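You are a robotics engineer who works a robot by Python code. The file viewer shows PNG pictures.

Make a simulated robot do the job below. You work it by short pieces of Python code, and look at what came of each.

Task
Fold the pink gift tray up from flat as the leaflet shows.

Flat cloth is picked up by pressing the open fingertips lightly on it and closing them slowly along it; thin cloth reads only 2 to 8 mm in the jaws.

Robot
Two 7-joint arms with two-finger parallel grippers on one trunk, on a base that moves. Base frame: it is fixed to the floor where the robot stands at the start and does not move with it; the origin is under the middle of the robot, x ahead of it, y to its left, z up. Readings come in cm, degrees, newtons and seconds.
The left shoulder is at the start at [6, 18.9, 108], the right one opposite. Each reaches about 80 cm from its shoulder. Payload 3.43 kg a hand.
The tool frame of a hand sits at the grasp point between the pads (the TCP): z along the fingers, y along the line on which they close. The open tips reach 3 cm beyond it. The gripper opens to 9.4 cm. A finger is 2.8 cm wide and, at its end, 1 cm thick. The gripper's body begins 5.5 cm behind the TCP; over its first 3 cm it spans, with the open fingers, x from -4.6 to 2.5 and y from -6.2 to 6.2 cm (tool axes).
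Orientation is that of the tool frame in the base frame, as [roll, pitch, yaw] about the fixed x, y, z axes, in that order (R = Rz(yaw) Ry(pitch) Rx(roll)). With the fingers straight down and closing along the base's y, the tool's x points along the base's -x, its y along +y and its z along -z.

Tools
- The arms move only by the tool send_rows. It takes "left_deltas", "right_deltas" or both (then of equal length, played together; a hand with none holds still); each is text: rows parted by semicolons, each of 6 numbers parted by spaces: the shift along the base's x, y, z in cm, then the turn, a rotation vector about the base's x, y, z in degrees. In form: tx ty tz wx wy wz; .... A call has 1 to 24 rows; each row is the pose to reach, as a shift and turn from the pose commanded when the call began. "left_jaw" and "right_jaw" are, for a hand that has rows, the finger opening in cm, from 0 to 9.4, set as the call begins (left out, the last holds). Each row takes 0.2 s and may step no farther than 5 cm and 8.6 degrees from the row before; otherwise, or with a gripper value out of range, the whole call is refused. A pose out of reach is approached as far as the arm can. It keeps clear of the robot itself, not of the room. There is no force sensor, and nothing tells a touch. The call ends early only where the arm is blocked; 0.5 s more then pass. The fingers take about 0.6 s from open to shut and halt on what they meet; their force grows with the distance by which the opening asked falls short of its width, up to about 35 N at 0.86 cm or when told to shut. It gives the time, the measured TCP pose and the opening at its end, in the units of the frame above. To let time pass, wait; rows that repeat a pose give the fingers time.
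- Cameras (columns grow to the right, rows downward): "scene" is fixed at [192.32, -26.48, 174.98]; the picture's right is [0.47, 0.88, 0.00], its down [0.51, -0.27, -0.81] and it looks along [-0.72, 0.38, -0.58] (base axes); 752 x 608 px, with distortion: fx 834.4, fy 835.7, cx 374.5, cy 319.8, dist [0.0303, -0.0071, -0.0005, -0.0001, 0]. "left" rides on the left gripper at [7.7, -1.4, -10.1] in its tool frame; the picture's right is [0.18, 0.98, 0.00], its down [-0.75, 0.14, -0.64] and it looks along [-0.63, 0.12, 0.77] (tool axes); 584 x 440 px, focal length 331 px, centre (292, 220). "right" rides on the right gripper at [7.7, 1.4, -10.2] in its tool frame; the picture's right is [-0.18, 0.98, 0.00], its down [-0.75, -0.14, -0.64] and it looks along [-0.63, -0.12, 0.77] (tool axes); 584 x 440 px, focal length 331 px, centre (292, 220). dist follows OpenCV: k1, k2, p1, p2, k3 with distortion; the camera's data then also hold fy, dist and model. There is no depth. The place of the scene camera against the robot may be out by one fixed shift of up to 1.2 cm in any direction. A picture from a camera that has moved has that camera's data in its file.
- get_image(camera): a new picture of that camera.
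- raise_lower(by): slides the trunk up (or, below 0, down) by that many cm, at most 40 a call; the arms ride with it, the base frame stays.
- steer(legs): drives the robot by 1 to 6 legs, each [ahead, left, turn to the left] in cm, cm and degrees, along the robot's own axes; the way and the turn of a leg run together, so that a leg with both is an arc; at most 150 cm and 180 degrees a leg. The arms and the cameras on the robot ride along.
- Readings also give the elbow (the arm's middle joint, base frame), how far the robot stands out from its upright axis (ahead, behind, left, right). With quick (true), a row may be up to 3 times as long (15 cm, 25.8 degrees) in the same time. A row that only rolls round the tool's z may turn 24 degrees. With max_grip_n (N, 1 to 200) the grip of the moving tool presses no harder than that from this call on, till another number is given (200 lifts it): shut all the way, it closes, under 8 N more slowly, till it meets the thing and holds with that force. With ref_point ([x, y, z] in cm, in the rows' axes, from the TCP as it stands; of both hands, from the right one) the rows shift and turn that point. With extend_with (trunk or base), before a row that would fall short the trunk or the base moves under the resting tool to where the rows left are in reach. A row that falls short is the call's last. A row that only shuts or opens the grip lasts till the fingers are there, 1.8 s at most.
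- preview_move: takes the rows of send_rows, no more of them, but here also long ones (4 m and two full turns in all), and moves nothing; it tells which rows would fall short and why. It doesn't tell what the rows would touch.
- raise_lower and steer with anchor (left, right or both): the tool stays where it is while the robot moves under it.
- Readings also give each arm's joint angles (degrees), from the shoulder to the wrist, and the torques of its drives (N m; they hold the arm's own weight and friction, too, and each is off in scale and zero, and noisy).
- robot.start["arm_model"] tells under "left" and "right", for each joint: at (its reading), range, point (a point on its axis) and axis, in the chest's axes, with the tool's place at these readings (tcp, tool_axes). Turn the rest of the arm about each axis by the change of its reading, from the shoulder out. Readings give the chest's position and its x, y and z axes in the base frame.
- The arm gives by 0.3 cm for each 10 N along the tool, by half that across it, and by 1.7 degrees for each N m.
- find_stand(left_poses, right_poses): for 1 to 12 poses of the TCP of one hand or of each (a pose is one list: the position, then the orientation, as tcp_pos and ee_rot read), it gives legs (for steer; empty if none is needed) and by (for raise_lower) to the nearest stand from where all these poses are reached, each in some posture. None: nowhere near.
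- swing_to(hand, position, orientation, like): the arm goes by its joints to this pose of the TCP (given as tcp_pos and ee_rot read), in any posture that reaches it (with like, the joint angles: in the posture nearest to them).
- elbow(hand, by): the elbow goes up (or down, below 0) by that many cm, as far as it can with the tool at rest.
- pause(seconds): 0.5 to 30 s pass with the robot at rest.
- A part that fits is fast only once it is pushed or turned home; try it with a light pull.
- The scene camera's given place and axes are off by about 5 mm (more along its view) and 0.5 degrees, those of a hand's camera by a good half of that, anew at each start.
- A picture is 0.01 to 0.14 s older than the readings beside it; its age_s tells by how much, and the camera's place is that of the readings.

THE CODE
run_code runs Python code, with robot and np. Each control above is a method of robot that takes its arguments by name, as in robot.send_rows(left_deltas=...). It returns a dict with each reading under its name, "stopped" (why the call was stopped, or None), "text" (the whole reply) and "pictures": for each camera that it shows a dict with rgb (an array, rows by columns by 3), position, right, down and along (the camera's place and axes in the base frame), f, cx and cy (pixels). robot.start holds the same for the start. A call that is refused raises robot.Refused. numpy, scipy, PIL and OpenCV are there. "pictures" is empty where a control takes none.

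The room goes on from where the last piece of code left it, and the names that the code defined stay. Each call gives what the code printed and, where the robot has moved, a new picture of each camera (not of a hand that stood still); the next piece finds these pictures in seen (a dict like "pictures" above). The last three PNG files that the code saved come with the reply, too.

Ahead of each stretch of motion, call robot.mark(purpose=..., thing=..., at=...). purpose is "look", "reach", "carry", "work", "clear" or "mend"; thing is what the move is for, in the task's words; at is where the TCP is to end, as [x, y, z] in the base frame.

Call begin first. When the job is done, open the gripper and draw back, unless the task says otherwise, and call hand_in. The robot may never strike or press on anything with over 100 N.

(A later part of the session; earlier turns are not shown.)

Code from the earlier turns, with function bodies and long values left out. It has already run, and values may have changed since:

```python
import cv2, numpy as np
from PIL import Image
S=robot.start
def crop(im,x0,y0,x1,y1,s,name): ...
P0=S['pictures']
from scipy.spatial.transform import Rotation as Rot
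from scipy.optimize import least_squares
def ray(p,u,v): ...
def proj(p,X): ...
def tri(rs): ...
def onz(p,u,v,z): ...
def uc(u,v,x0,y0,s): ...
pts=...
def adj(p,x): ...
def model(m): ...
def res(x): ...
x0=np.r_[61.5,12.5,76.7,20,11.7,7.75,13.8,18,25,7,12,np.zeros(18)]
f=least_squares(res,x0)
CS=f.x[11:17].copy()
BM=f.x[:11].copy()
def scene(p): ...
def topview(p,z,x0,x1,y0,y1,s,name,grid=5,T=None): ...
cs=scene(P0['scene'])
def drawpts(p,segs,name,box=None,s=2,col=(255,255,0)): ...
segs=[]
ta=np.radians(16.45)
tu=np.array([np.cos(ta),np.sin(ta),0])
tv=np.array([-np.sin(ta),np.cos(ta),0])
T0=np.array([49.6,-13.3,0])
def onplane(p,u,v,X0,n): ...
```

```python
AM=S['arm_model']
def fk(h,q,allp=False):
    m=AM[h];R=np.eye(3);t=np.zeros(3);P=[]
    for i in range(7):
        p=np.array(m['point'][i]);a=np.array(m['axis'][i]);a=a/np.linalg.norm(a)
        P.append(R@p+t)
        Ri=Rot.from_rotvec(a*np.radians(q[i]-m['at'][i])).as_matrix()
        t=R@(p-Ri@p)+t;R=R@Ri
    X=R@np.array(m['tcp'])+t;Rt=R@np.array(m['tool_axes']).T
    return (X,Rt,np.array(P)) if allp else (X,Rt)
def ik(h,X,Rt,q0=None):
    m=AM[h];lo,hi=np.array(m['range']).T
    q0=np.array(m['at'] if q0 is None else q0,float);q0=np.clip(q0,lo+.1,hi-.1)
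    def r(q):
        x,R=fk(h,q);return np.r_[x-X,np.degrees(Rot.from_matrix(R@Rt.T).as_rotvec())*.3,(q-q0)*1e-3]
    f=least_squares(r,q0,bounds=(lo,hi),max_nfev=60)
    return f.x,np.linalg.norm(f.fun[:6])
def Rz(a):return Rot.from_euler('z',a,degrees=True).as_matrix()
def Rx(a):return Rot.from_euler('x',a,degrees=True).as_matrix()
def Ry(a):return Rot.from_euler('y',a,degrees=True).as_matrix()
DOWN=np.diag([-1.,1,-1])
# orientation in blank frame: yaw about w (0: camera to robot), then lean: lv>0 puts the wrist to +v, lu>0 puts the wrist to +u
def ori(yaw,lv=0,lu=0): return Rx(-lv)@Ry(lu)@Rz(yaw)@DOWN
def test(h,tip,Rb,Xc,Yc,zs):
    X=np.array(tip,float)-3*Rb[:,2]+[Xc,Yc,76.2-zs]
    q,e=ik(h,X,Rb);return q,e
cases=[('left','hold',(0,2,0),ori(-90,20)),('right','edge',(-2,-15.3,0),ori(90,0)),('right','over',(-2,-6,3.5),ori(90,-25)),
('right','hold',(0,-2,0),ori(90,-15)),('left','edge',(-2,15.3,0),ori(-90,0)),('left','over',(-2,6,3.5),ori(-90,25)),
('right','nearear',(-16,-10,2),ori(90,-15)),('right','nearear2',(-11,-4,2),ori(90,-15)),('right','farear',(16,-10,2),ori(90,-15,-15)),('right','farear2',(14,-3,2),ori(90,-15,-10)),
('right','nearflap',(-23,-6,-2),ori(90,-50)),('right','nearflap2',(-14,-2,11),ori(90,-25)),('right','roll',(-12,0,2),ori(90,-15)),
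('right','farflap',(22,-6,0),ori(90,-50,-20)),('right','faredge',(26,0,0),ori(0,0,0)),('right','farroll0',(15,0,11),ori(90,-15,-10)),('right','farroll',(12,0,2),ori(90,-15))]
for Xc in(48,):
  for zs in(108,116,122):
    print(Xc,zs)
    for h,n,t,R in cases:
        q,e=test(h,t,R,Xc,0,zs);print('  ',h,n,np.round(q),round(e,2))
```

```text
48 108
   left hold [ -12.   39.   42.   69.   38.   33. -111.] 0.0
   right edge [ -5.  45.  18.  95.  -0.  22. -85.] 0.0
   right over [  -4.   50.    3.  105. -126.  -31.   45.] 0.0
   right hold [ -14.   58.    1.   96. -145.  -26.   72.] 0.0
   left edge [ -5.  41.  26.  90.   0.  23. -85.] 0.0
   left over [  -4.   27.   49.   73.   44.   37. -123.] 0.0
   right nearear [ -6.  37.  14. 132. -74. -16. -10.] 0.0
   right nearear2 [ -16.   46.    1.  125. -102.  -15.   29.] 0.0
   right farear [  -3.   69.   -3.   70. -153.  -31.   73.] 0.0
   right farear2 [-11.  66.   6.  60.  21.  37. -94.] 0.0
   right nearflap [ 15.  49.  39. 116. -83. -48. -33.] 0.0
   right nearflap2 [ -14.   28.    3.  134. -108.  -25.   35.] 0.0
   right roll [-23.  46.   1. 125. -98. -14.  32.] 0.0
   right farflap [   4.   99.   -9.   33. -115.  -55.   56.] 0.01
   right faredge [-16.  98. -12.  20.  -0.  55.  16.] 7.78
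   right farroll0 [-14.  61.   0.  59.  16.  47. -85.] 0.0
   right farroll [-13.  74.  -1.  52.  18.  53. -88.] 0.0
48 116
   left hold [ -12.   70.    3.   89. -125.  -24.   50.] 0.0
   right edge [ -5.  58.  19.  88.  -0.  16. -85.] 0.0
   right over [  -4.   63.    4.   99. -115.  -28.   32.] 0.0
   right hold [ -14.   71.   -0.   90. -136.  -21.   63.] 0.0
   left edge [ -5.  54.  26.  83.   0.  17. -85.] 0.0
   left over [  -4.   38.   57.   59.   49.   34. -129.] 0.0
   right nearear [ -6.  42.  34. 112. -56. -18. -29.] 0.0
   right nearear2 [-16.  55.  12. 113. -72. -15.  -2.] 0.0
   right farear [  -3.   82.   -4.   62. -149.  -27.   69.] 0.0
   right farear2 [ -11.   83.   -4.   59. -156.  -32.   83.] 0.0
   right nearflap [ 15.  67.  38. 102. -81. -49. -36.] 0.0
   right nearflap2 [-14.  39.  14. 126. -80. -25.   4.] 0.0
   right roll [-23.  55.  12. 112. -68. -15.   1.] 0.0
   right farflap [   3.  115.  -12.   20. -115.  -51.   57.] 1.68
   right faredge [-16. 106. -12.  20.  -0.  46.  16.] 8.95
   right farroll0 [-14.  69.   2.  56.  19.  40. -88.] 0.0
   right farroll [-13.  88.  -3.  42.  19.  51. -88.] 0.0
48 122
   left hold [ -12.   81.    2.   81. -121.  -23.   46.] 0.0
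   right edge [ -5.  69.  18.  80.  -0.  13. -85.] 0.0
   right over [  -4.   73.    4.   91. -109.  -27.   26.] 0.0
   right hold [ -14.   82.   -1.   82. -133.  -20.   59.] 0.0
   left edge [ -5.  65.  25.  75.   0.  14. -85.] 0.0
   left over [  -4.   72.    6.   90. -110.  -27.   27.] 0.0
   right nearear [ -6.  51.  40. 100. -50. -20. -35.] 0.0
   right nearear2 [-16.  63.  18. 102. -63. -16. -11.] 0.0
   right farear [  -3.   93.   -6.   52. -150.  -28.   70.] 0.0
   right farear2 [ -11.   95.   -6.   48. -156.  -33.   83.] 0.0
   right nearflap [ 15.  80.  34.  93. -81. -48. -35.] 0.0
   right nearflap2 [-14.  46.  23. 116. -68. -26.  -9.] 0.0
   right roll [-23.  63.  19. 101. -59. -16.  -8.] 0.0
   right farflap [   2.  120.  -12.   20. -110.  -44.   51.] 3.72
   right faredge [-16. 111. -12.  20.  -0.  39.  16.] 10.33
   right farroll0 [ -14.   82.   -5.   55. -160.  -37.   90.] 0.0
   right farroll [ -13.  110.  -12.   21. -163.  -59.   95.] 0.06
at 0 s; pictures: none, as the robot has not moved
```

```python
robot.mark(purpose='reach',thing='pink gift tray',at=[51.5,-0.7,106])
r=robot.steer(legs=[[15.5,-7.4,20.9]])
print(r['text'])
```

```text
time: 2.2
left_tcp_pos: [41.61, 32.96, 105.03]
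left_ee_rot: [-180.0, -0.1, -158.6]
left_opening: 9.38
left_joint angles: [12.3, 0.2, 13.7, 111.7, 0.0, 54.5, -12.3]
left_joint torques: [-0.01, -7.99, -7.39, -4.57, 0.0, -0.09, -0.08]
left_elbow: [21.53, 19.62, 138.84]
right_tcp_pos: [51.58, -0.2, 106.02]
right_ee_rot: [-180.0, -0.1, -158.7]
right_opening: 9.4
right_joint angles: [-19.7, 0.6, 5.9, 118.5, 0.0, 55.1, 19.7]
right_joint torques: [-0.33, -6.86, -6.6, -4.79, 0.01, -0.04, 0.01]
right_elbow: [33.45, -16.2, 139.28]
trunk travel left (down, up): [-65.2, 33.8]
robot x, y, heading: [16.47, -4.06, 21.4]
stands out: [41.3, 25.2, 31.8, 27.2]
chest position: [16.92, -4.13, 107.9]
chest axes: [[0.9319, 0.3627, -0.0005], [-0.3627, 0.9319, -0.0004], [0.0003, 0.0006, 1.0]]
at 2 s; pictures: scene, right, left
```

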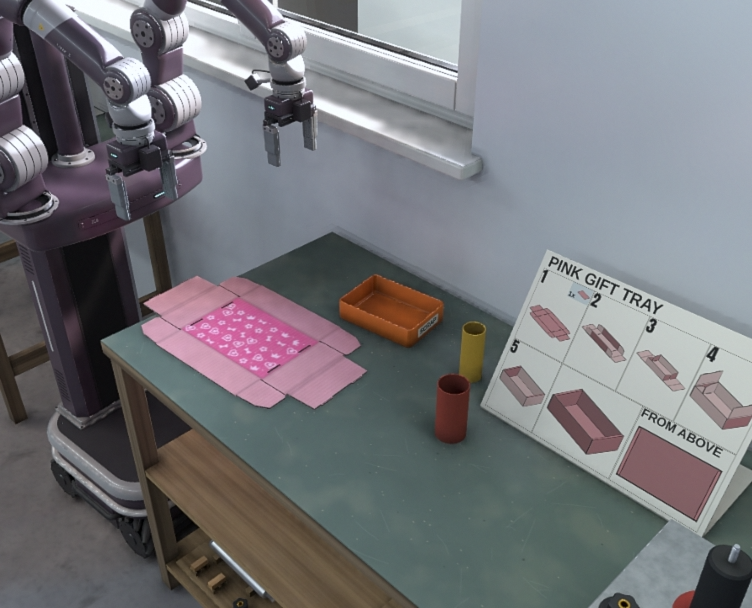

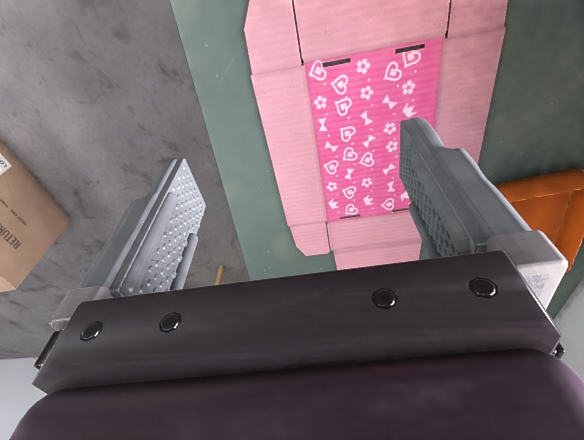

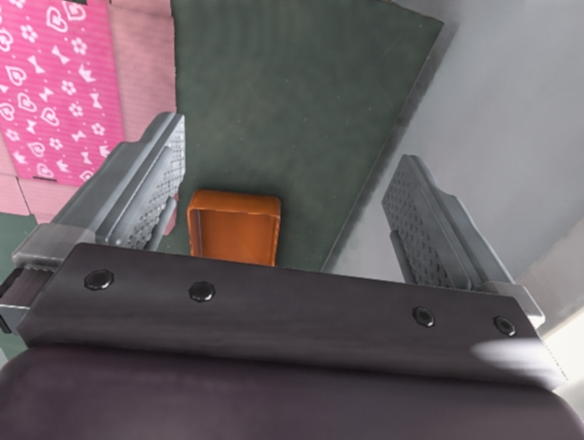

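```python
def pose(r,h): return np.array(r[h+'_tcp_pos'],float),Rot.from_euler('xyz',r[h+'_ee_rot'],degrees=True).as_matrix()
R1=r;P1=dict(seen)
def fingersegs(X,R,op):
    sg=[]
    for s in(-1,1):
        a=s*op/2;b=s*(op/2+1)
        for L in([[1.4,a,3],[-1.4,a,3],[-1.4,b,3],[1.4,b,3],[1.4,a,3]],[[1.4,a,3],[1.4,a,-5.5]],[[-1.4,a,3],[-1.4,a,-5.5]],[[1.4,b,3],[1.4,b,0]]):
            sg.append(np.array(L)@R.T+X)
    return sg
o=[]
for h in('right','left'):
    X,R=pose(r,h)
    o.append(drawpts(P1[h],fingersegs(X,R,r[h+'_opening']),None,(90,95,520,270),4))
Image.fromarray(np.vstack(o)).save('f.png')
a=cv2.resize(P1['right']['rgb'][145:265,120:220],None,fx=8,fy=8,interpolation=cv2.INTER_CUBIC)
b=cv2.resize(P1['right']['rgb'][105:225,385:485],None,fx=8,fy=8,interpolation=cv2.INTER_CUBIC)
Image.fromarray(np.hstack([a,b])).save('f2.png')
```

```text
at 2 s; pictures: f.png, f2.png
```

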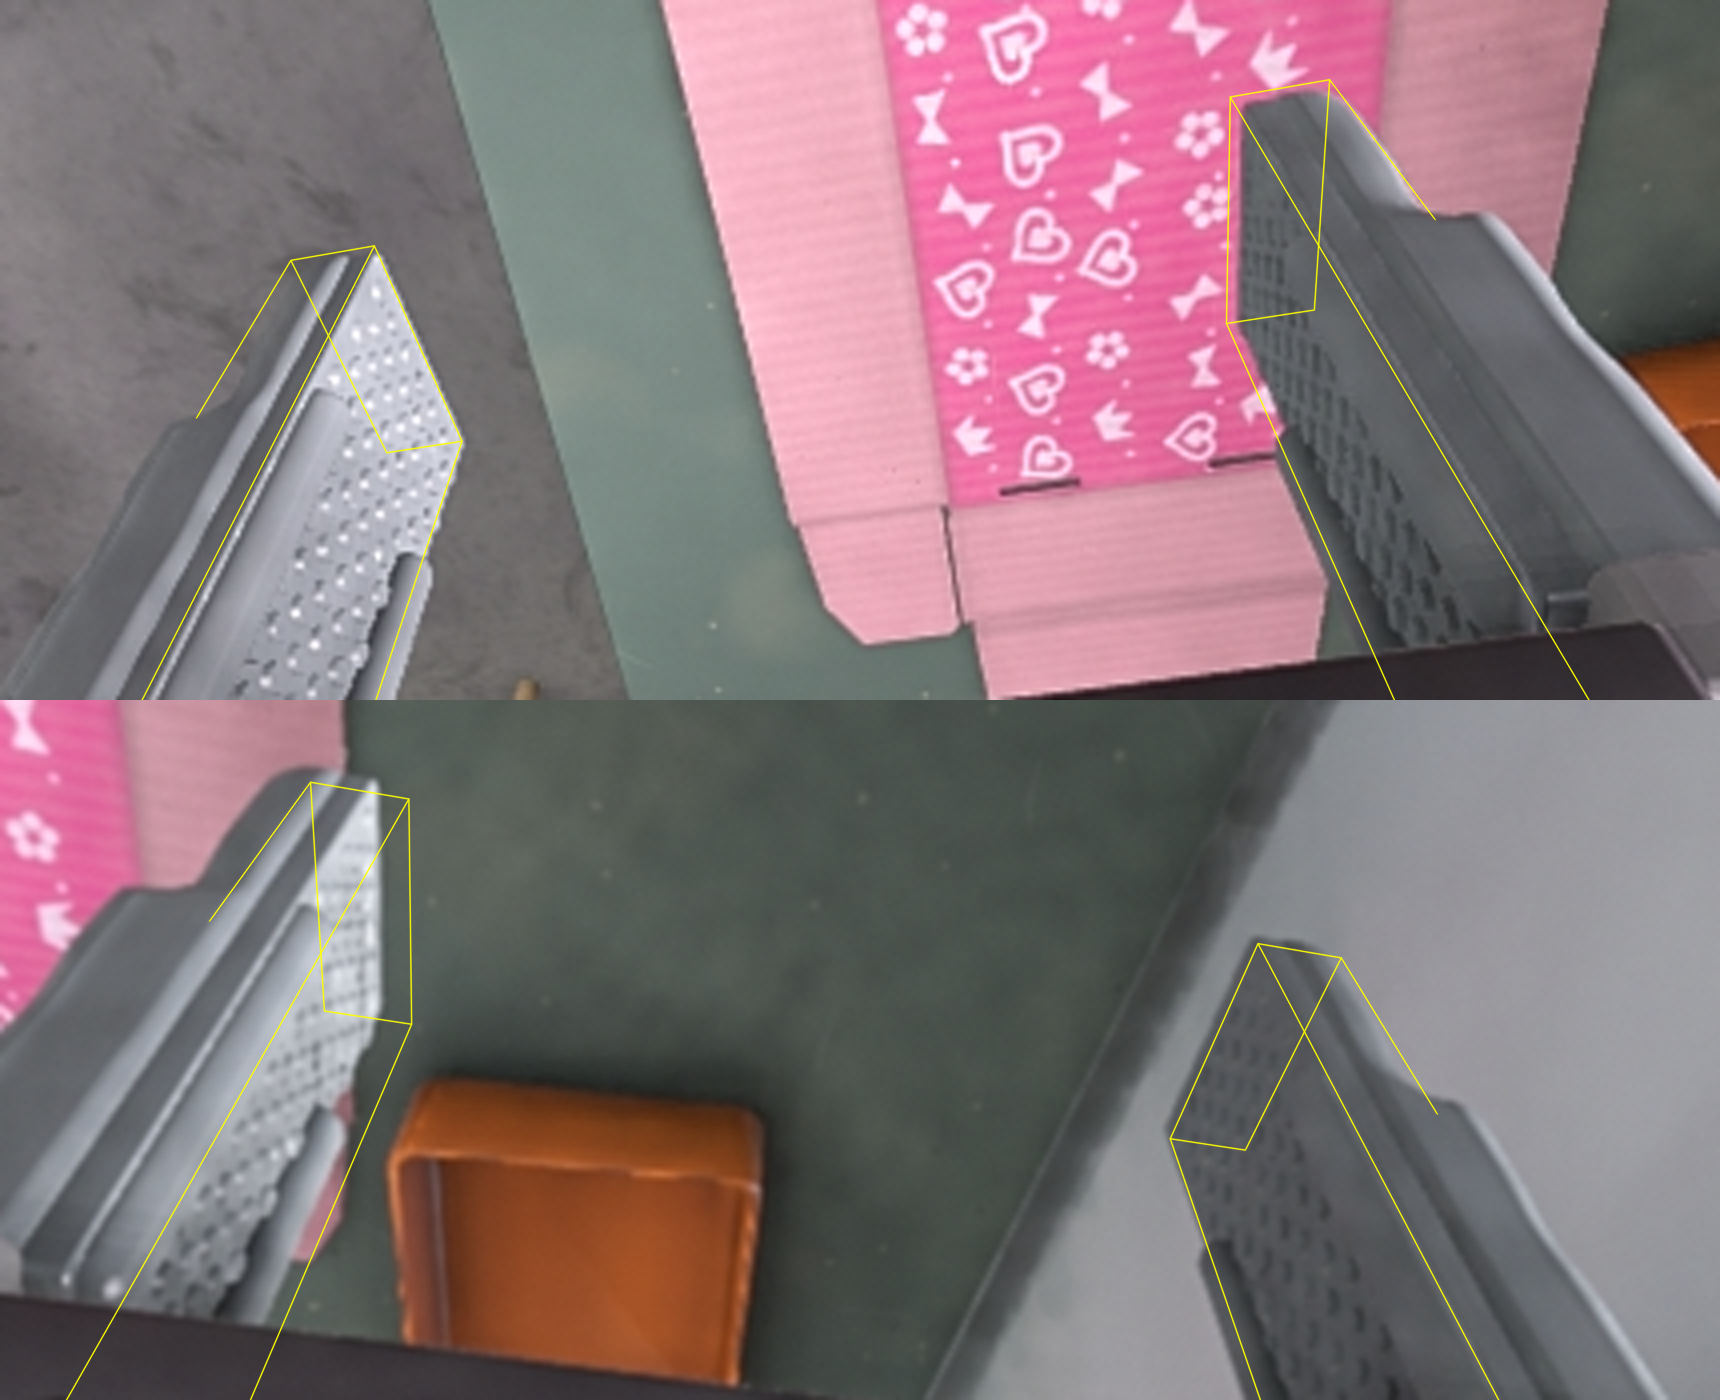

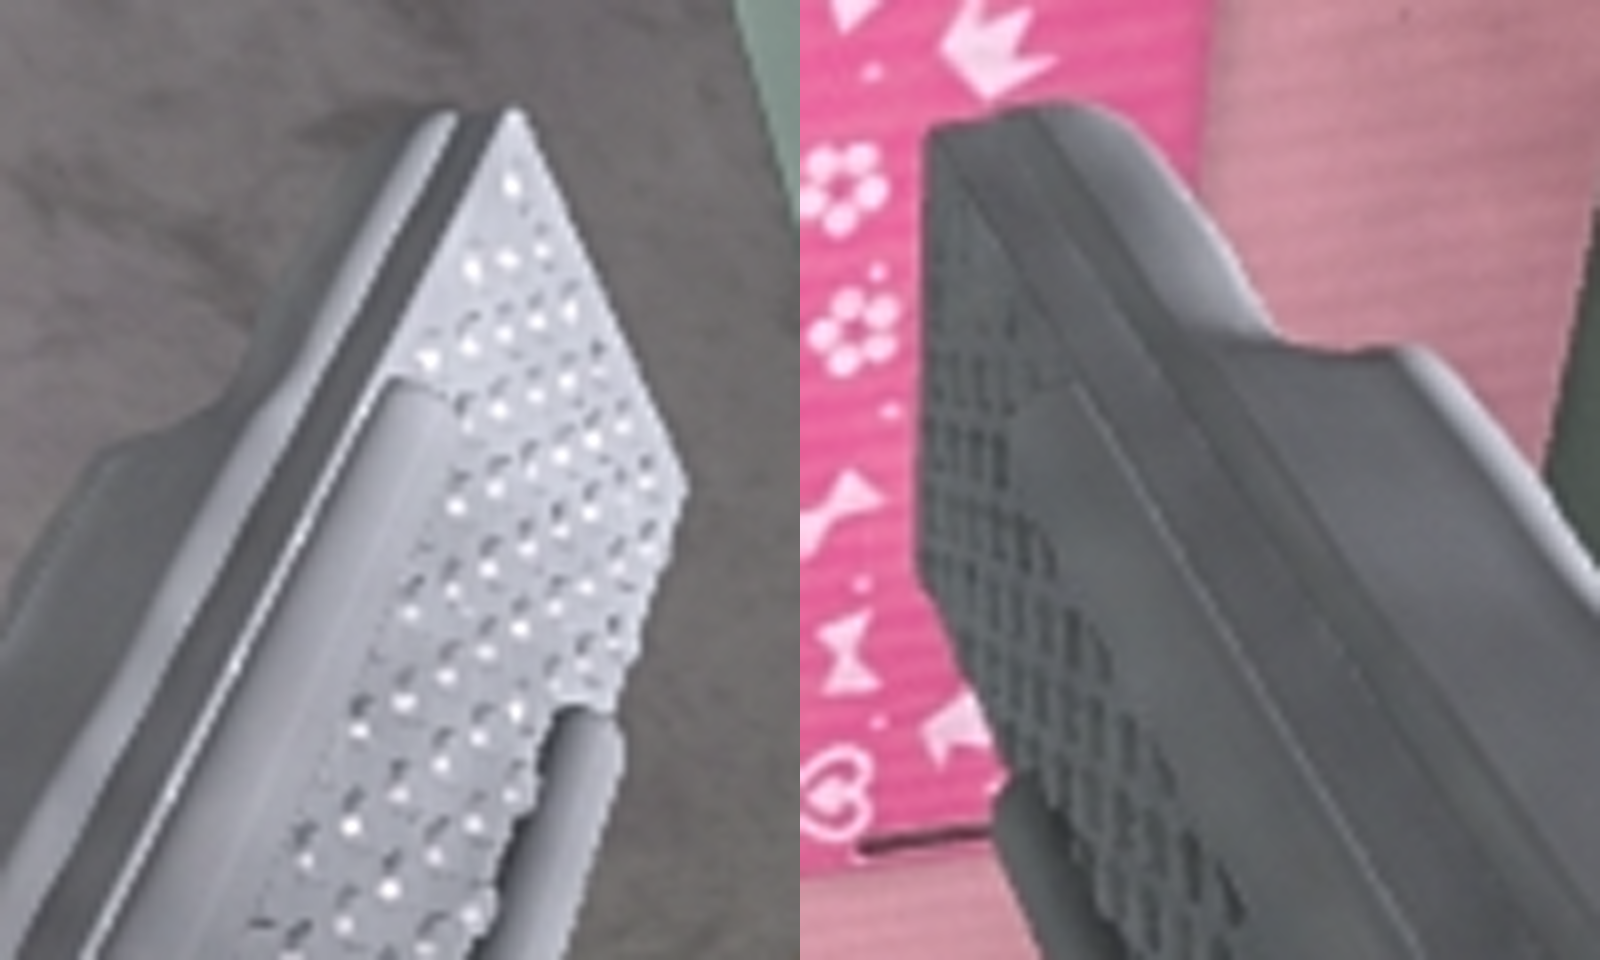

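```python
from scipy.spatial.transform import Slerp
# hand camera correction in tool frame, from fingertip corners
obsF={'right':{(1.4,-4.7,3):uc(515,108,120,145,8),(-1.4,-4.7,3):uc(688,485,120,145,8),(1.4,4.7,3):uc(927-800,131,385,105,8),(-1.4,4.7,3):uc(917-800,572,385,105,8)},
      'left':{(1.4,-4.7,3):uc(378,81,90,95,4),(-1.4,-4.7,3):uc(381,312,90,95,4),(1.4,4.7,3):uc(1254,238,90,95,4),(-1.4,4.7,3):uc(1169,437,90,95,4)}}
def hadj(p,R,x):
    return adj(p,np.r_[R@x[:3],R@x[3:6]])
HC={}
views=[('left',S,P0['left'],{k:uc(*v[1],0,0,4) for k,v in pts.items() if v[1]}),('right',S,P0['right'],{k:uc(*v[2],264,0,4) for k,v in pts.items() if v[2]}),
       ('right',R1,P1['right'],{'I':uc(945,507,90,95,4),'J':uc(792,525,90,95,4),'earR2':uc(864,644,90,95,4),'C':(301.5,65),'D':(448.5,37),'E':(251,75)})]
def res(x):
    M=model(x[:11]);cs=adj(P0['scene'],x[11:17]);hc={'left':x[17:23],'right':x[23:29]}
    r=[]
    for k,(s,l,rr) in pts.items(): r+=list((proj(cs,M[k])[0]-uc(*s,120,255,5))/0.5)
    for h,rd,p,ob in views:
        c=hadj(p,pose(rd,h)[1],hc[h])
        for k,uv in ob.items(): r+=list((proj(c,M[k])[0]-uv)/1.0)
    for h in hc:
        X,R=pose(R1,h);c=hadj(P1[h],R,hc[h])
        for k,uv in obsF[h].items(): r+=list((proj(c,R@np.array(k)+X)[0]-uv)/1.0)
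    r+=list(x[11:14]/1.0)+list(x[14:17]/0.5)+list(x[17:20]/.3)+list(x[20:23]/.4)+list(x[23:26]/.3)+list(x[26:29]/.4)
    return np.array(r)
f=least_squares(res,np.r_[BM,CS,np.zeros(12)]);print(f.x[:11],f.x[11:17],f.x[17:23],f.x[23:29],np.sqrt(np.mean(f.fun**2)))
print(np.sqrt(np.diag(np.linalg.inv(f.jac.T@f.jac)))[:11]);print(f.fun)
BM=f.x[:11].copy();CS=f.x[11:17].copy();HC={'left':f.x[17:23].copy(),'right':f.x[23:29].copy()}
```

```text
[62.26 12.96 76.08 21.   11.8   7.89 13.92 18.93 25.09  7.13 12.21] [-0.11 -1.2   0.58  0.14 -0.06  0.29] [-0.31  0.21  0.3   0.13  0.17 -0.36] [ 0.02 -0.11  0.15  0.01 -0.05 -0.16] 0.5958693666085617
[0.16 0.09 0.2  0.14 0.06 0.05 0.06 0.09 0.1  0.05 0.06]
[ 0.7  -0.51 -0.01  1.09  0.31  0.15  1.2   0.4   0.24  0.18 -1.54 -0.48  0.34 -0.52  1.19 -1.07  0.76 -0.03 -1.84  0.03 -0.8  -0.35 -0.91 -0.05
 -0.41  0.51  0.86  0.7  -0.49 -0.13  0.31  0.06 -0.15  0.13 -0.68  0.03  0.07  1.06  0.47 -0.   -0.02 -0.95 -0.25 -0.14  0.08 -0.56  0.07  0.09
  0.11  0.08  0.35  0.05 -0.12  0.4   0.67  0.22 -0.17  0.23  0.42  0.5  -0.06 -0.69 -0.52 -1.01 -0.33  0.12 -0.18  0.69  0.69 -0.27 -0.05  0.02
  0.76  0.57 -0.01  0.01  0.93 -0.34 -1.53  0.06 -0.23 -0.48  0.1  -0.22  0.49  0.54  0.46 -0.37 -1.03  0.16  0.18 -1.01  0.4   0.96 -0.21 -0.74
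 -0.47  1.01 -0.11 -1.2   0.58  0.28 -0.12  0.57 -1.02  0.69  0.99  0.33  0.42 -0.89  0.06 -0.35  0.51  0.04 -0.11 -0.4 ]
at 2 s; pictures: none, as the robot has not moved
```

```python
from scipy.interpolate import PchipInterpolator
BF={'o':np.array([62.26,12.96,75.9]),'a':21.0}
def toW(p): return np.asarray(p,float)@Rz(BF['a']).T+BF['o']
def toB(X): return (np.asarray(X,float)-BF['o'])@Rz(BF['a'])
def tcpW(tip,Rb):
    R=Rz(BF['a'])@Rb; return toW(tip)-3*R[:,2],R
LAST=r
CMD={h:pose(r,h) for h in('left','right')}
CAM={}
def tipB(h,rd=None,cmd=False):
    X,R=CMD[h] if cmd else pose(rd or LAST,h)
    return toB(X+3*R[:,2]),Rz(-BF['a'])@R
def dense(h,wps):
    # wps: list of (tip,Rb); smooth curve through them, from the commanded pose
    t0,R0=tipB(h,cmd=True)
    T=np.array([t0]+[w[0] for w in wps],float);Rs=Rot.from_matrix([R0]+[w[1] for w in wps])
    d=np.maximum(np.linalg.norm(np.diff(T,axis=0),axis=1),0.4*np.degrees((Rs[1:]*Rs[:-1].inv()).magnitude()))+1e-4
    s=np.r_[0,np.cumsum(d)]
    return s,PchipInterpolator(s,T),Slerp(s,Rs)
def mkrows(h,poses):
    X0,R0=CMD[h];rows=[];out=[]
    for tip,Rb in poses:
        X,R=tcpW(tip,Rb);out.append((X,R))
        rows.append(np.r_[X-X0,np.degrees(Rot.from_matrix(R@R0.T).as_rotvec())])
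    return np.array(rows),out
def okrows(h,out,lin,ang):
    pr=CMD[h]
    for X,R in out:
        if np.linalg.norm(X-pr[0])>lin or np.degrees(Rot.from_matrix(R@pr[1].T).magnitude())>ang: return False
        pr=(X,R)
    return True
def plan(W,lin=3.5,ang=8.0,n=None):
    D={h:dense(h,w) for h,w in W.items()}
    for k in ([n] if n else range(1,80)):
        x=np.arange(1,k+1)/k; x=0.6*x+0.4*(3*x**2-2*x**3)
        Pz={h:[(D[h][1](D[h][0][-1]*t),D[h][2](min(D[h][0][-1]*t,D[h][0][-1])).as_matrix()) for t in x] for h in D}
        if n or all(okrows(h,mkrows(h,Pz[h])[1],lin,ang) for h in D): return Pz
def txt(rows): return '; '.join(' '.join('%.3f'%v for v in r) for r in rows)
def prev(Pz):
    kw={h+'_deltas':txt(mkrows(h,p)[0][-24:]) for h,p in Pz.items()}
    print(len(list(Pz.values())[0]),'rows;',robot.preview_move(**kw)['text'])
def state(rd=None):
    rd=rd or LAST
    for h in('left','right'):
        t,R=tipB(h,rd);tc,Rc=tipB(h,cmd=True)
        print(h,'tip',t,'err',t-tc,'rot err',np.degrees(Rot.from_matrix(R@Rc.T).as_rotvec()),'open',rd[h+'_opening'],'q',rd[h+'_joint angles'])
def keep(rd):
    for c,p in rd['pictures'].items():
        CAM[c]=scene(p) if c=='scene' else hadj(p,pose(rd,c)[1],HC[c])
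def run(Pz,jaw=None,quiet=False,**extra):
    global LAST
    n=len(list(Pz.values())[0])
    for i in range(0,n,24):
        kw=dict(extra);ends={}
        for h,p in Pz.items():
            rows,out=mkrows(h,p[i:i+24]);kw[h+'_deltas']=txt(rows);ends[h]=out[-1]
            if jaw and h in jaw and i==0: kw[h+'_jaw']=jaw[h]
        rd=robot.send_rows(**kw);LAST=rd;CMD.update(ends);keep(rd)
        if rd['stopped']:
            print('STOPPED',rd['stopped']);print(rd['text']);break
    if not quiet: print('t',rd['time']);state()
    return rd
def mark(purpose,thing,tip,Rb): robot.mark(purpose=purpose,thing=thing,at=[round(float(v),1) for v in tcpW(tip,Rb)[0]])
def snap(cams=('scene','left','right')):
    for c in cams:
        rd=robot.get_image(camera=c)
        p=rd['pictures'][c]
        CAM[c]=scene(p) if c=='scene' else hadj(p,pose(LAST,c)[1],HC[c])
state()
Pz=plan({'left':[((-3,8,14),ori(-65,13)),((-1,3,4),ori(-90,20))],'right':[((-2,-15,12),ori(65,0)),((-1,-16.3,3),ori(90,1))]},lin=4)
prev(Pz)
```

```text
left tip [-12.12  26.07  26.13] err [0. 0. 0.] rot err [0. 0. 0.] open 9.38 q [12.3, 0.2, 13.7, 111.7, 0.0, 54.5, -12.3]
right tip [-14.69  -8.46  27.12] err [0. 0. 0.] rot err [0. 0. 0.] open 9.4 q [-19.7, 0.6, 5.9, 118.5, 0.0, 55.1, 19.7]
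15 rows; every row is in reach
at 2 s; pictures: scene
```

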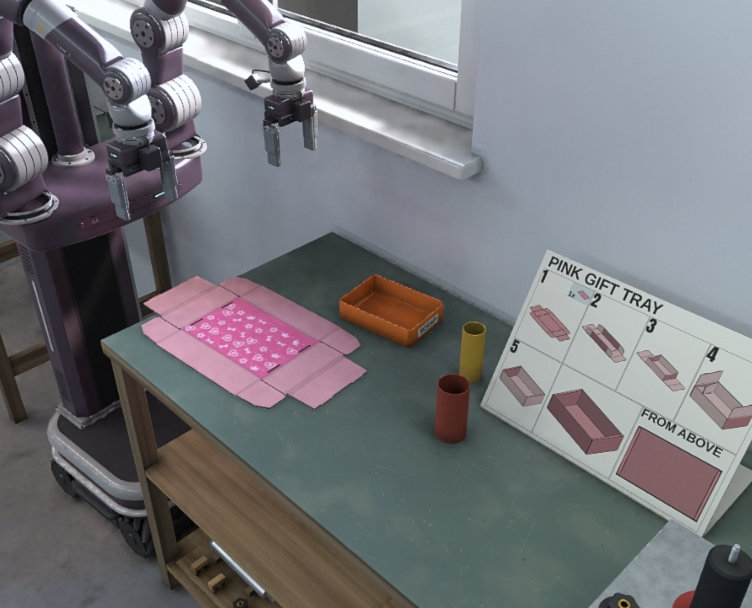

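```python
Pz=plan({'left':[((-3,7,13),ori(-65,13)),((-1,1.5,2.5),ori(-90,18))],'right':[((-2,-15,12),ori(65,0)),((-1,-16.0,2.0),ori(90,1))]},lin=4)
mark('reach','pink gift tray',(-1,-16,2),ori(90,1))
r=run(Pz,jaw={'right':0})
print(r['text'])
```

```text
t 6.4
left tip [-1.    1.18  2.61] err [ 0.   -0.32  0.11] rot err [ 0.1   0.1  -0.03] open 9.38 q [-14.6, 39.5, 29.9, 80.4, 35.9, 30.6, -106.9]
right tip [ -1.03 -16.05   2.  ] err [-0.03 -0.05  0.  ] rot err [ 0.2 -0.2 -0.2] open 0.0 q [-3.7, 42.7, 18.2, 93.1, -1.9, 25.9, -84.3]
time: 6.4
left_tcp_pos: [60.58, 14.57, 81.36]
left_ee_rot: [-179.9, 17.9, 111.0]
left_opening: 9.38
left_joint angles: [-14.6, 39.5, 29.9, 80.4, 35.9, 30.6, -106.9]
left_joint torques: [-0.21, -14.65, -9.84, -3.33, 0.14, 0.17, 0.05]
left_elbow: [41.72, 18.4, 122.61]
right_tcp_pos: [67.03, -2.36, 80.9]
right_ee_rot: [-179.8, -0.8, -69.2]
right_opening: 0.0
right_joint angles: [-3.7, 42.7, 18.2, 93.1, -1.9, 25.9, -84.3]
right_joint torques: [0.09, -13.82, -8.47, -3.08, 0.0, 0.03, -0.02]
right_elbow: [53.55, -8.18, 124.38]
left joints allow a turn about the tool's z of: [70.0, -280.0]
right joints allow a turn about the tool's z of: [250.0, -80.0]
trunk travel left (down, up): [-65.2, 33.8]
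robot x, y, heading: [16.47, -4.06, 21.4]
stands out: [53.8, 25.2, 26.9, 26.8]
chest position: [17.09, -4.17, 108.04]
chest axes: [[0.9319, 0.3627, -0.0022], [-0.3627, 0.9319, 0.0003], [0.0021, 0.0005, 1.0]]
at 6 s; pictures: scene, right, left
```

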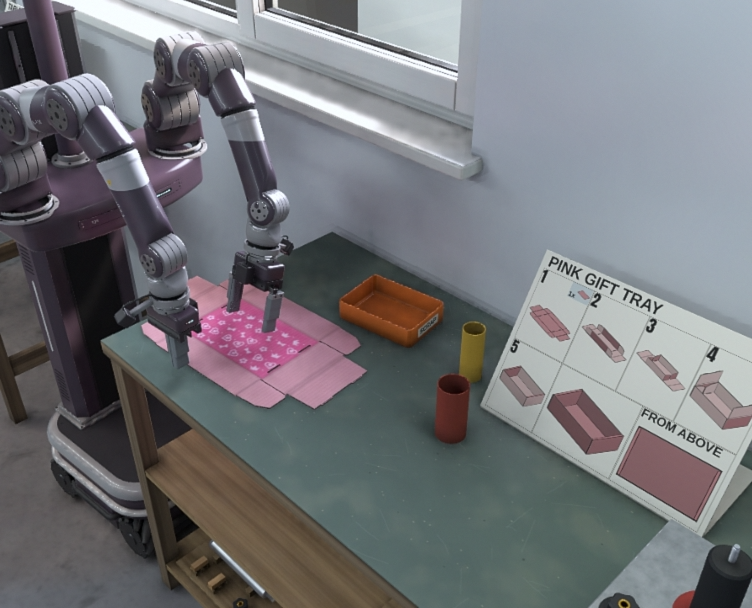

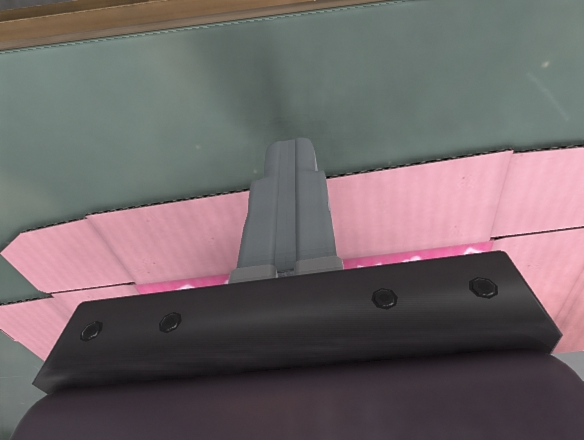

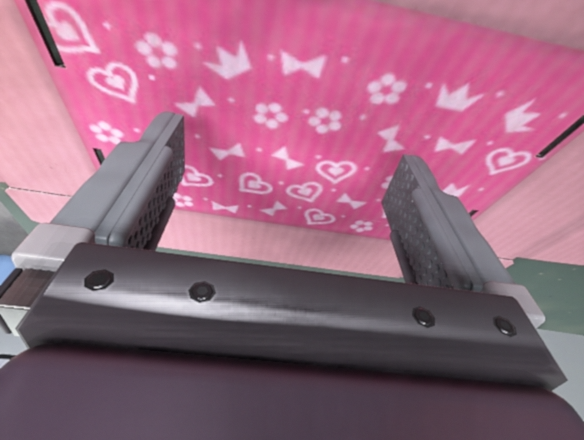

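```python
p=CAM['right']
a=cv2.resize(p['rgb'][135:255,440:560],None,fx=7,fy=7,interpolation=cv2.INTER_CUBIC)
b=cv2.resize(p['rgb'][190:310,40:160],None,fx=7,fy=7,interpolation=cv2.INTER_CUBIC)
Image.fromarray(np.hstack([b,a])).save('f2.png')
g=p['rgb'].astype(float)
for u in(120,200,240,340,400,480):
    col=g[:,u-3:u+4].mean(1);red=col[:,0]-col[:,1]
    v=np.argmax(red[100:]>25)+100
    print(u,v,np.round(col[v-7:v+3,0]),toB(onz(p,u,v-.5,76.1)))
```

```text
Traceback (most recent call last):
  File "code13", line 2, in <module>
    p=CAM['right']
      ~~~^^^^^^^^^
KeyError: 'right'
at 6 s; pictures: none, as the robot has not moved
```

```python
snap()
p=CAM['right']
a=cv2.resize(p['rgb'][135:255,440:560],None,fx=7,fy=7,interpolation=cv2.INTER_CUBIC)
b=cv2.resize(p['rgb'][190:310,40:160],None,fx=7,fy=7,interpolation=cv2.INTER_CUBIC)
Image.fromarray(np.hstack([b,a])).save('f2.png')
g=p['rgb'].astype(float)
for u in(120,200,240,340,400,480):
    col=g[:,u-3:u+4].mean(1);red=col[:,0]-col[:,1]
    v=np.argmax(red[100:]>25)+100
    print(u,v,np.round(col[v-7:v+3,0]),toB(onz(p,u,v-.5,76.1)))
```

```text
120 211 [ 72.  68.  67.  69.  54.  44. 116. 188. 192. 191.] [  9.58 -14.11   0.2 ]
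200 198 [ 67.  64.  61.  59.  59.  71.  64. 137. 196. 192.] [  4.71 -14.16   0.2 ]
240 192 [ 66.  62.  61.  60.  56.  61.  62. 138. 179. 179.] [  2.4  -14.15   0.2 ]
340 177 [ 64.  61.  62.  63.  31.  31.  90. 177. 192. 192.] [ -3.08 -14.13   0.2 ]
400 167 [ 74.  70.  68.  69.  70.  30.  53. 133. 206. 210.] [ -6.19 -14.18   0.2 ]
480 155 [ 72.  67.  64.  64.  66.  35.  72. 164. 216. 215.] [-10.13 -14.16   0.2 ]
at 6 s; pictures: f2.png
```

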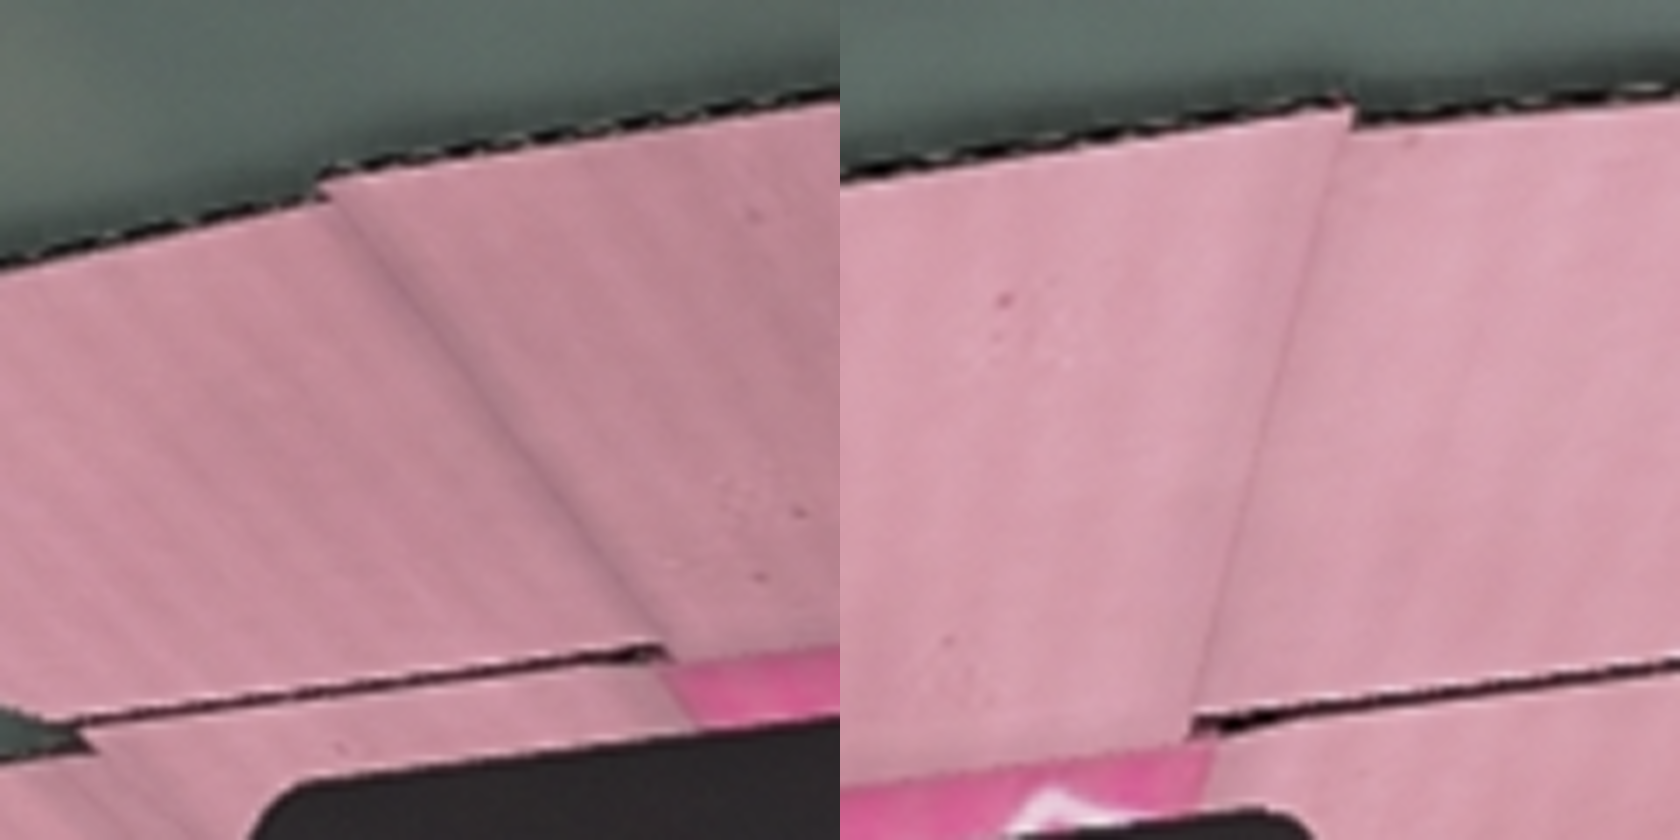

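```python
for z in(76.1,75.9):
    a,b=toB(onz(p,513.3,149.3,z)),toB(onz(p,85,216,z));print(z,a,b,np.linalg.norm(a-b))
Pz=plan({'left':[((-1,1.5,0.0),ori(-90,18))],'right':[((-1,-15.9,-0.25),ori(90,1))]},n=4)
mark('reach','pink gift tray: hold the floor, touch the right long wall',(-1,-15.9,-.25),ori(90,1))
r=run(Pz)
print(r['left_joint torques'],r['right_joint torques'],r['chest position'])
```

```text
76.1 [-11.71 -14.17   0.2 ] [ 11.81 -14.11   0.2 ] 23.513083920625945
75.9 [-11.83 -14.04   0.  ] [ 12.   -13.98   0.  ] 23.825795493254933
t 7.5
left tip [-0.98  1.36  0.77] err [ 0.02 -0.14  0.77] rot err [ 0.1 -0.  -0. ] open 9.41 q [-14.5, 42.4, 30.7, 78.0, 37.1, 29.6, -108.6]
right tip [ -1.26 -15.88   0.13] err [-0.26  0.02  0.38] rot err [ 0.2 -0.3 -0.1] open 0.0 q [-3.9, 45.7, 18.9, 91.3, -1.9, 24.0, -84.1]
[-0.41, -7.24, -4.32, -1.73, -0.15, -0.82, -0.03] [-0.53, -11.52, -7.46, -2.81, 0.2, -0.13, -0.02] [16.89, -4.24, 108.03]
at 8 s; pictures: scene, right, left
```

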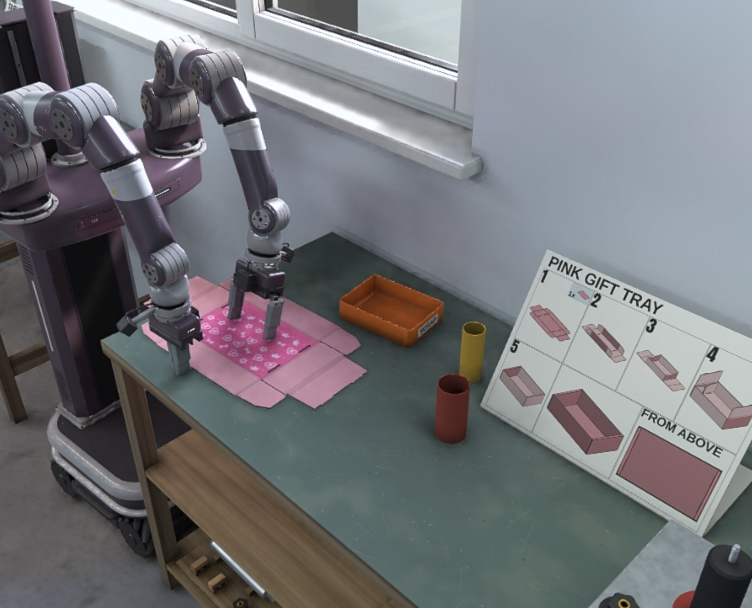

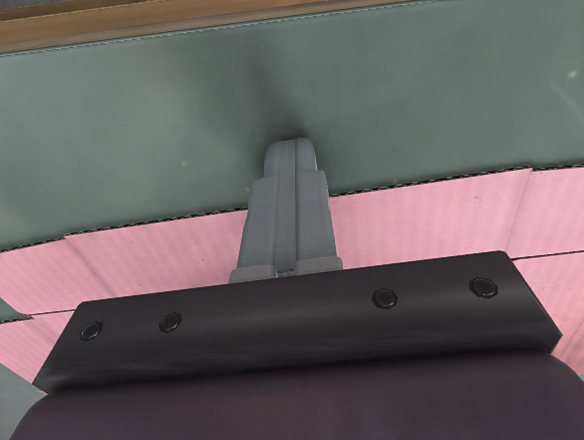

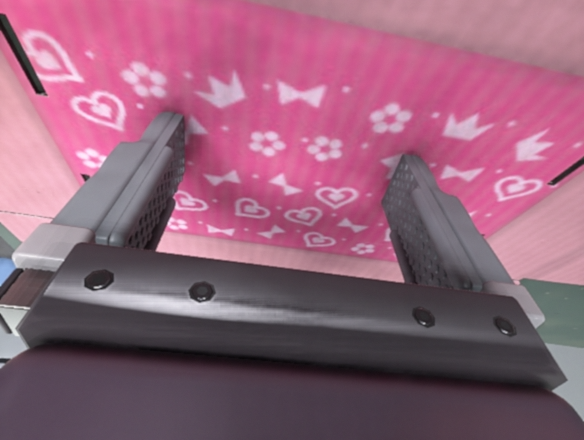

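```python
BF['o']=np.array([62.26,12.96,76.0])
def arcR(th,d,vc=-8.15,R=6.05):
    t=np.radians(th);return (-1,vc-(R-d)*np.cos(t)-1.4,0.1+(R-d)*np.sin(t)-0.1*np.cos(t)-0.03)
Ro=ori(90,1)
Pz={'right':[((-1,-15.55,-0.2),Ro),((-1,-15.25,-0.15),Ro)]+[(arcR(t,.38),Ro) for t in(1,5,11,18,26,34,40)]}
mark('work','pink gift tray: fold the right long wall up',arcR(40,.38),Ro)
r=run(Pz)
print(r['left_joint torques'],r['right_joint torques'],r['chest position'])
```

```text
t 10.4
left tip [-0.97  1.36  0.65] err [ 0.03 -0.14  0.75] rot err [ 0.2 -0.  -0. ] open 9.41 q [-14.5, 42.3, 30.6, 78.2, 36.9, 29.6, -108.3]
right tip [ -1.06 -13.91   3.77] err [-0.06 -0.02  0.13] rot err [ 0.2 -0.2 -0.1] open 0.0 q [-6.6, 40.9, 17.4, 93.1, -1.7, 28.6, -81.6]
[-0.22, -7.97, -4.61, -1.8, -0.05, -1.12, -0.04] [0.01, -13.55, -8.65, -3.54, 0.03, 0.03, -0.05] [16.94, -4.25, 107.98]
at 10 s; pictures: scene, right
```

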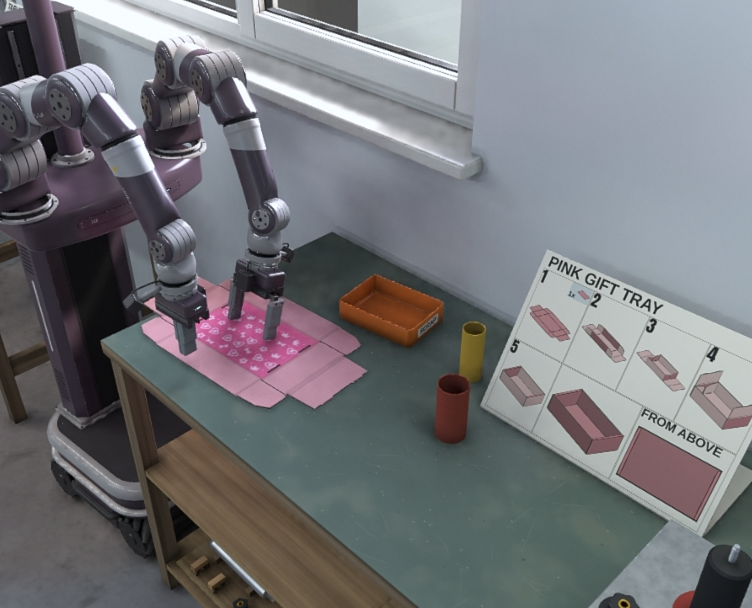

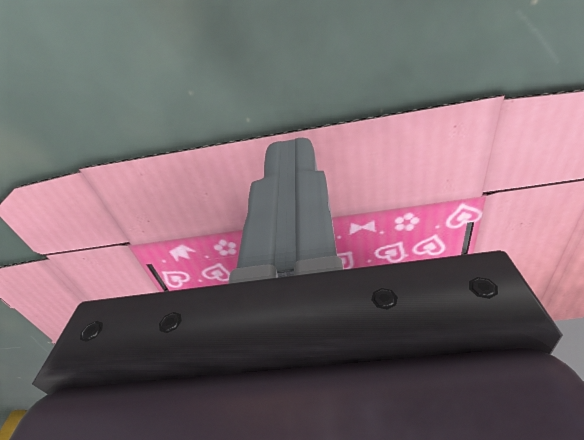

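```python
OLD=dict(CAM)
snap()
def blankmodel(sR=0,sL=0,eNR=0,eFR=0,eNL=0,eFL=0,N=(0,0,0),F=(0,0,0),du=0,dv=0,da=0,z=0.2):
    L,W,H,E=11.8,7.89,6.03,7.13
    out={}
    def T(p): return toW((np.array(p,float)+[0,0,z])@Rz(da).T+[du,dv,0])
    out['floor']=T([[-L,-W,0],[L,-W,0],[L,W,0],[-L,W,0],[-L,-W,0]])
    for s,th,en,ef,nm in((-1,sR,eNR,eFR,'R'),(1,sL,eNL,eFL,'L')):
        t=np.radians(th);d=np.array([0,s*np.cos(t),np.sin(t)]);n=np.array([0,-s*np.sin(t),np.cos(t)]);c=np.array([0,s*W,0]);U=np.array([1.,0,0])
        out['side'+nm]=T([c-L*U,c-L*U+H*d,c+L*U+H*d,c+L*U])
        for k,e,n2 in((-1,en,'N'),(1,ef,'F')):
            a=np.radians(e);g=k*U*np.cos(a)+n*np.sin(a);c2=c+k*L*U
            out['ear'+n2+nm]=T([c2+.2*d,c2+.2*d+(E-.5)*g,c2+.7*d+E*g,c2+4.3*d+E*g,c2+5.85*d+(E-2.3)*g,c2+5.85*d])
    for k,A,nm in((-1,N,'N'),(1,F,'F')):
        p=np.array([k*L,0,0]);a=0;V=np.array([0,1.,0])
        for (l,w),b,n2 in zip(((6.3,7.85),(0.9,7.2),(6.1,7.13)),A,('out','rim','in')):
            a+=np.radians(b);q=p+l*np.array([k*np.cos(a),0,np.sin(a)])
            out[n2+nm]=T([p-w*V,q-w*V,q+w*V,p+w*V,p-w*V]);p=q
    return out
def show(m,name='v.png',cams=('scene','right','left'),box=(120,215,390,425)):
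    segs=list(m.values()) if m else []
    o=[]
    for c in cams:
        if c=='scene':
            a=drawpts(CAM[c],segs,None,box,4)
        else: a=drawpts(CAM[c],segs,None,(0,0,584,340),2)
        o.append(np.pad(a,((0,0),(0,max(0,1168-a.shape[1])),(0,0)))[:,:1168])
    Image.fromarray(np.vstack(o)).save(name)
show(blankmodel(dv=-0.2))
p=CAM['right']
for uv in((503.5,96.5),(79,169.5),(484,194),(130,244)): print(toB(onz(p,*uv,76.2)))
a=cv2.resize(OLD['scene']['rgb'][270:420,130:380],None,fx=4,fy=4,interpolation=cv2.INTER_CUBIC);b=cv2.resize(CAM['scene']['rgb'][270:420,130:380],None,fx=4,fy=4,interpolation=cv2.INTER_CUBIC)
Image.fromarray(np.vstack([a,b])).save('f2.png')
```

```text
[-11.68 -14.01   0.2 ]
[ 11.67 -14.02   0.2 ]
[-11.77  -8.01   0.2 ]
[11.63 -7.97  0.2 ]
at 10 s; pictures: f2.png
```

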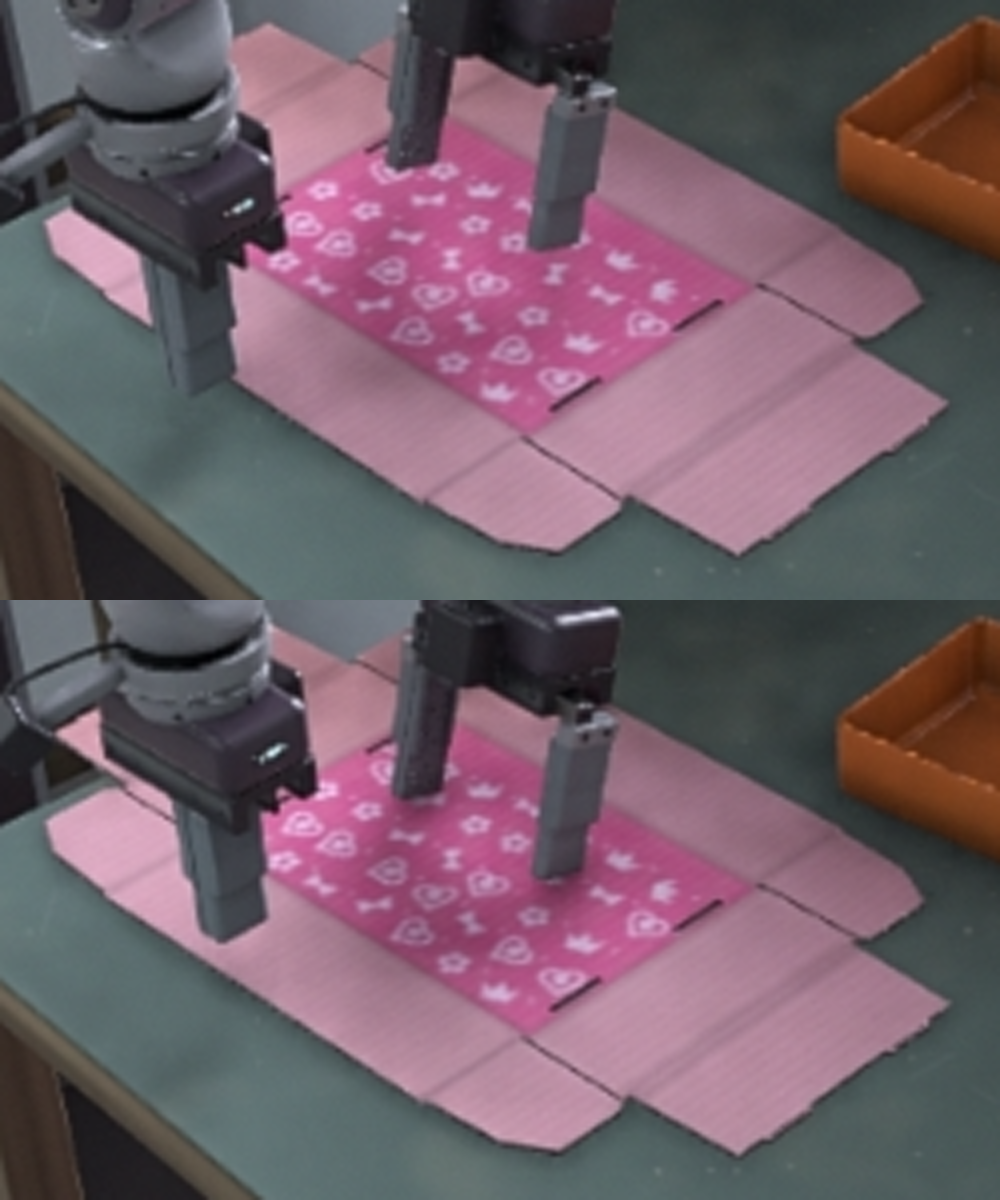

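```python
Pz={'right':[(t,Ro) for t in((-1,-15.0,2.6),(-1,-15.8,1.0),(-1,-15.9,-0.1),(-1,-15.8,-0.3),(-1,-15.45,-0.3),(-1,-15.15,-0.3),(-1,-15.0,-0.28))]}
mark('mend','pink gift tray: catch the edge of the right long wall',(-1,-15.0,-0.28),Ro)
r=run(Pz)
print(r['left_joint torques'],r['right_joint torques'],r['chest position'])
snap()
def edgescan(p,us,z=76.2,v0=60):
    g=p['rgb'].astype(float)
    for u in us:
        col=g[:,u-2:u+3].mean(1);red=col[:,0]-col[:,1]
        v=np.argmax(red[v0:]>25)+v0
        print(u,v,toB(onz(p,u,v-.5,z)))
edgescan(CAM['right'],(120,200,360,480))
```

```text
t 12.1
left tip [-0.96  1.36  0.65] err [ 0.04 -0.14  0.75] rot err [ 0.4  -0.1  -0.07] open 9.41 q [-14.5, 42.3, 30.5, 78.2, 36.6, 29.6, -108.0]
right tip [ -0.91 -15.47   0.05] err [ 0.09 -0.47  0.33] rot err [-0.   -0.3  -0.09] open 0.0 q [-4.9, 45.8, 19.1, 90.5, -2.9, 24.6, -82.1]
[-1.82, -7.98, -4.86, -1.65, 0.26, -0.66, 0.04] [-5.62, -11.94, -6.41, -2.1, 1.06, -0.31, 0.02] [16.75, -4.42, 107.98]
120 221 [  8.31 -14.2    0.2 ]
200 209 [  4.01 -14.21   0.2 ]
360 185 [ -3.83 -14.23   0.2 ]
480 167 [ -9.14 -14.24   0.2 ]
at 12 s; pictures: scene, right
```

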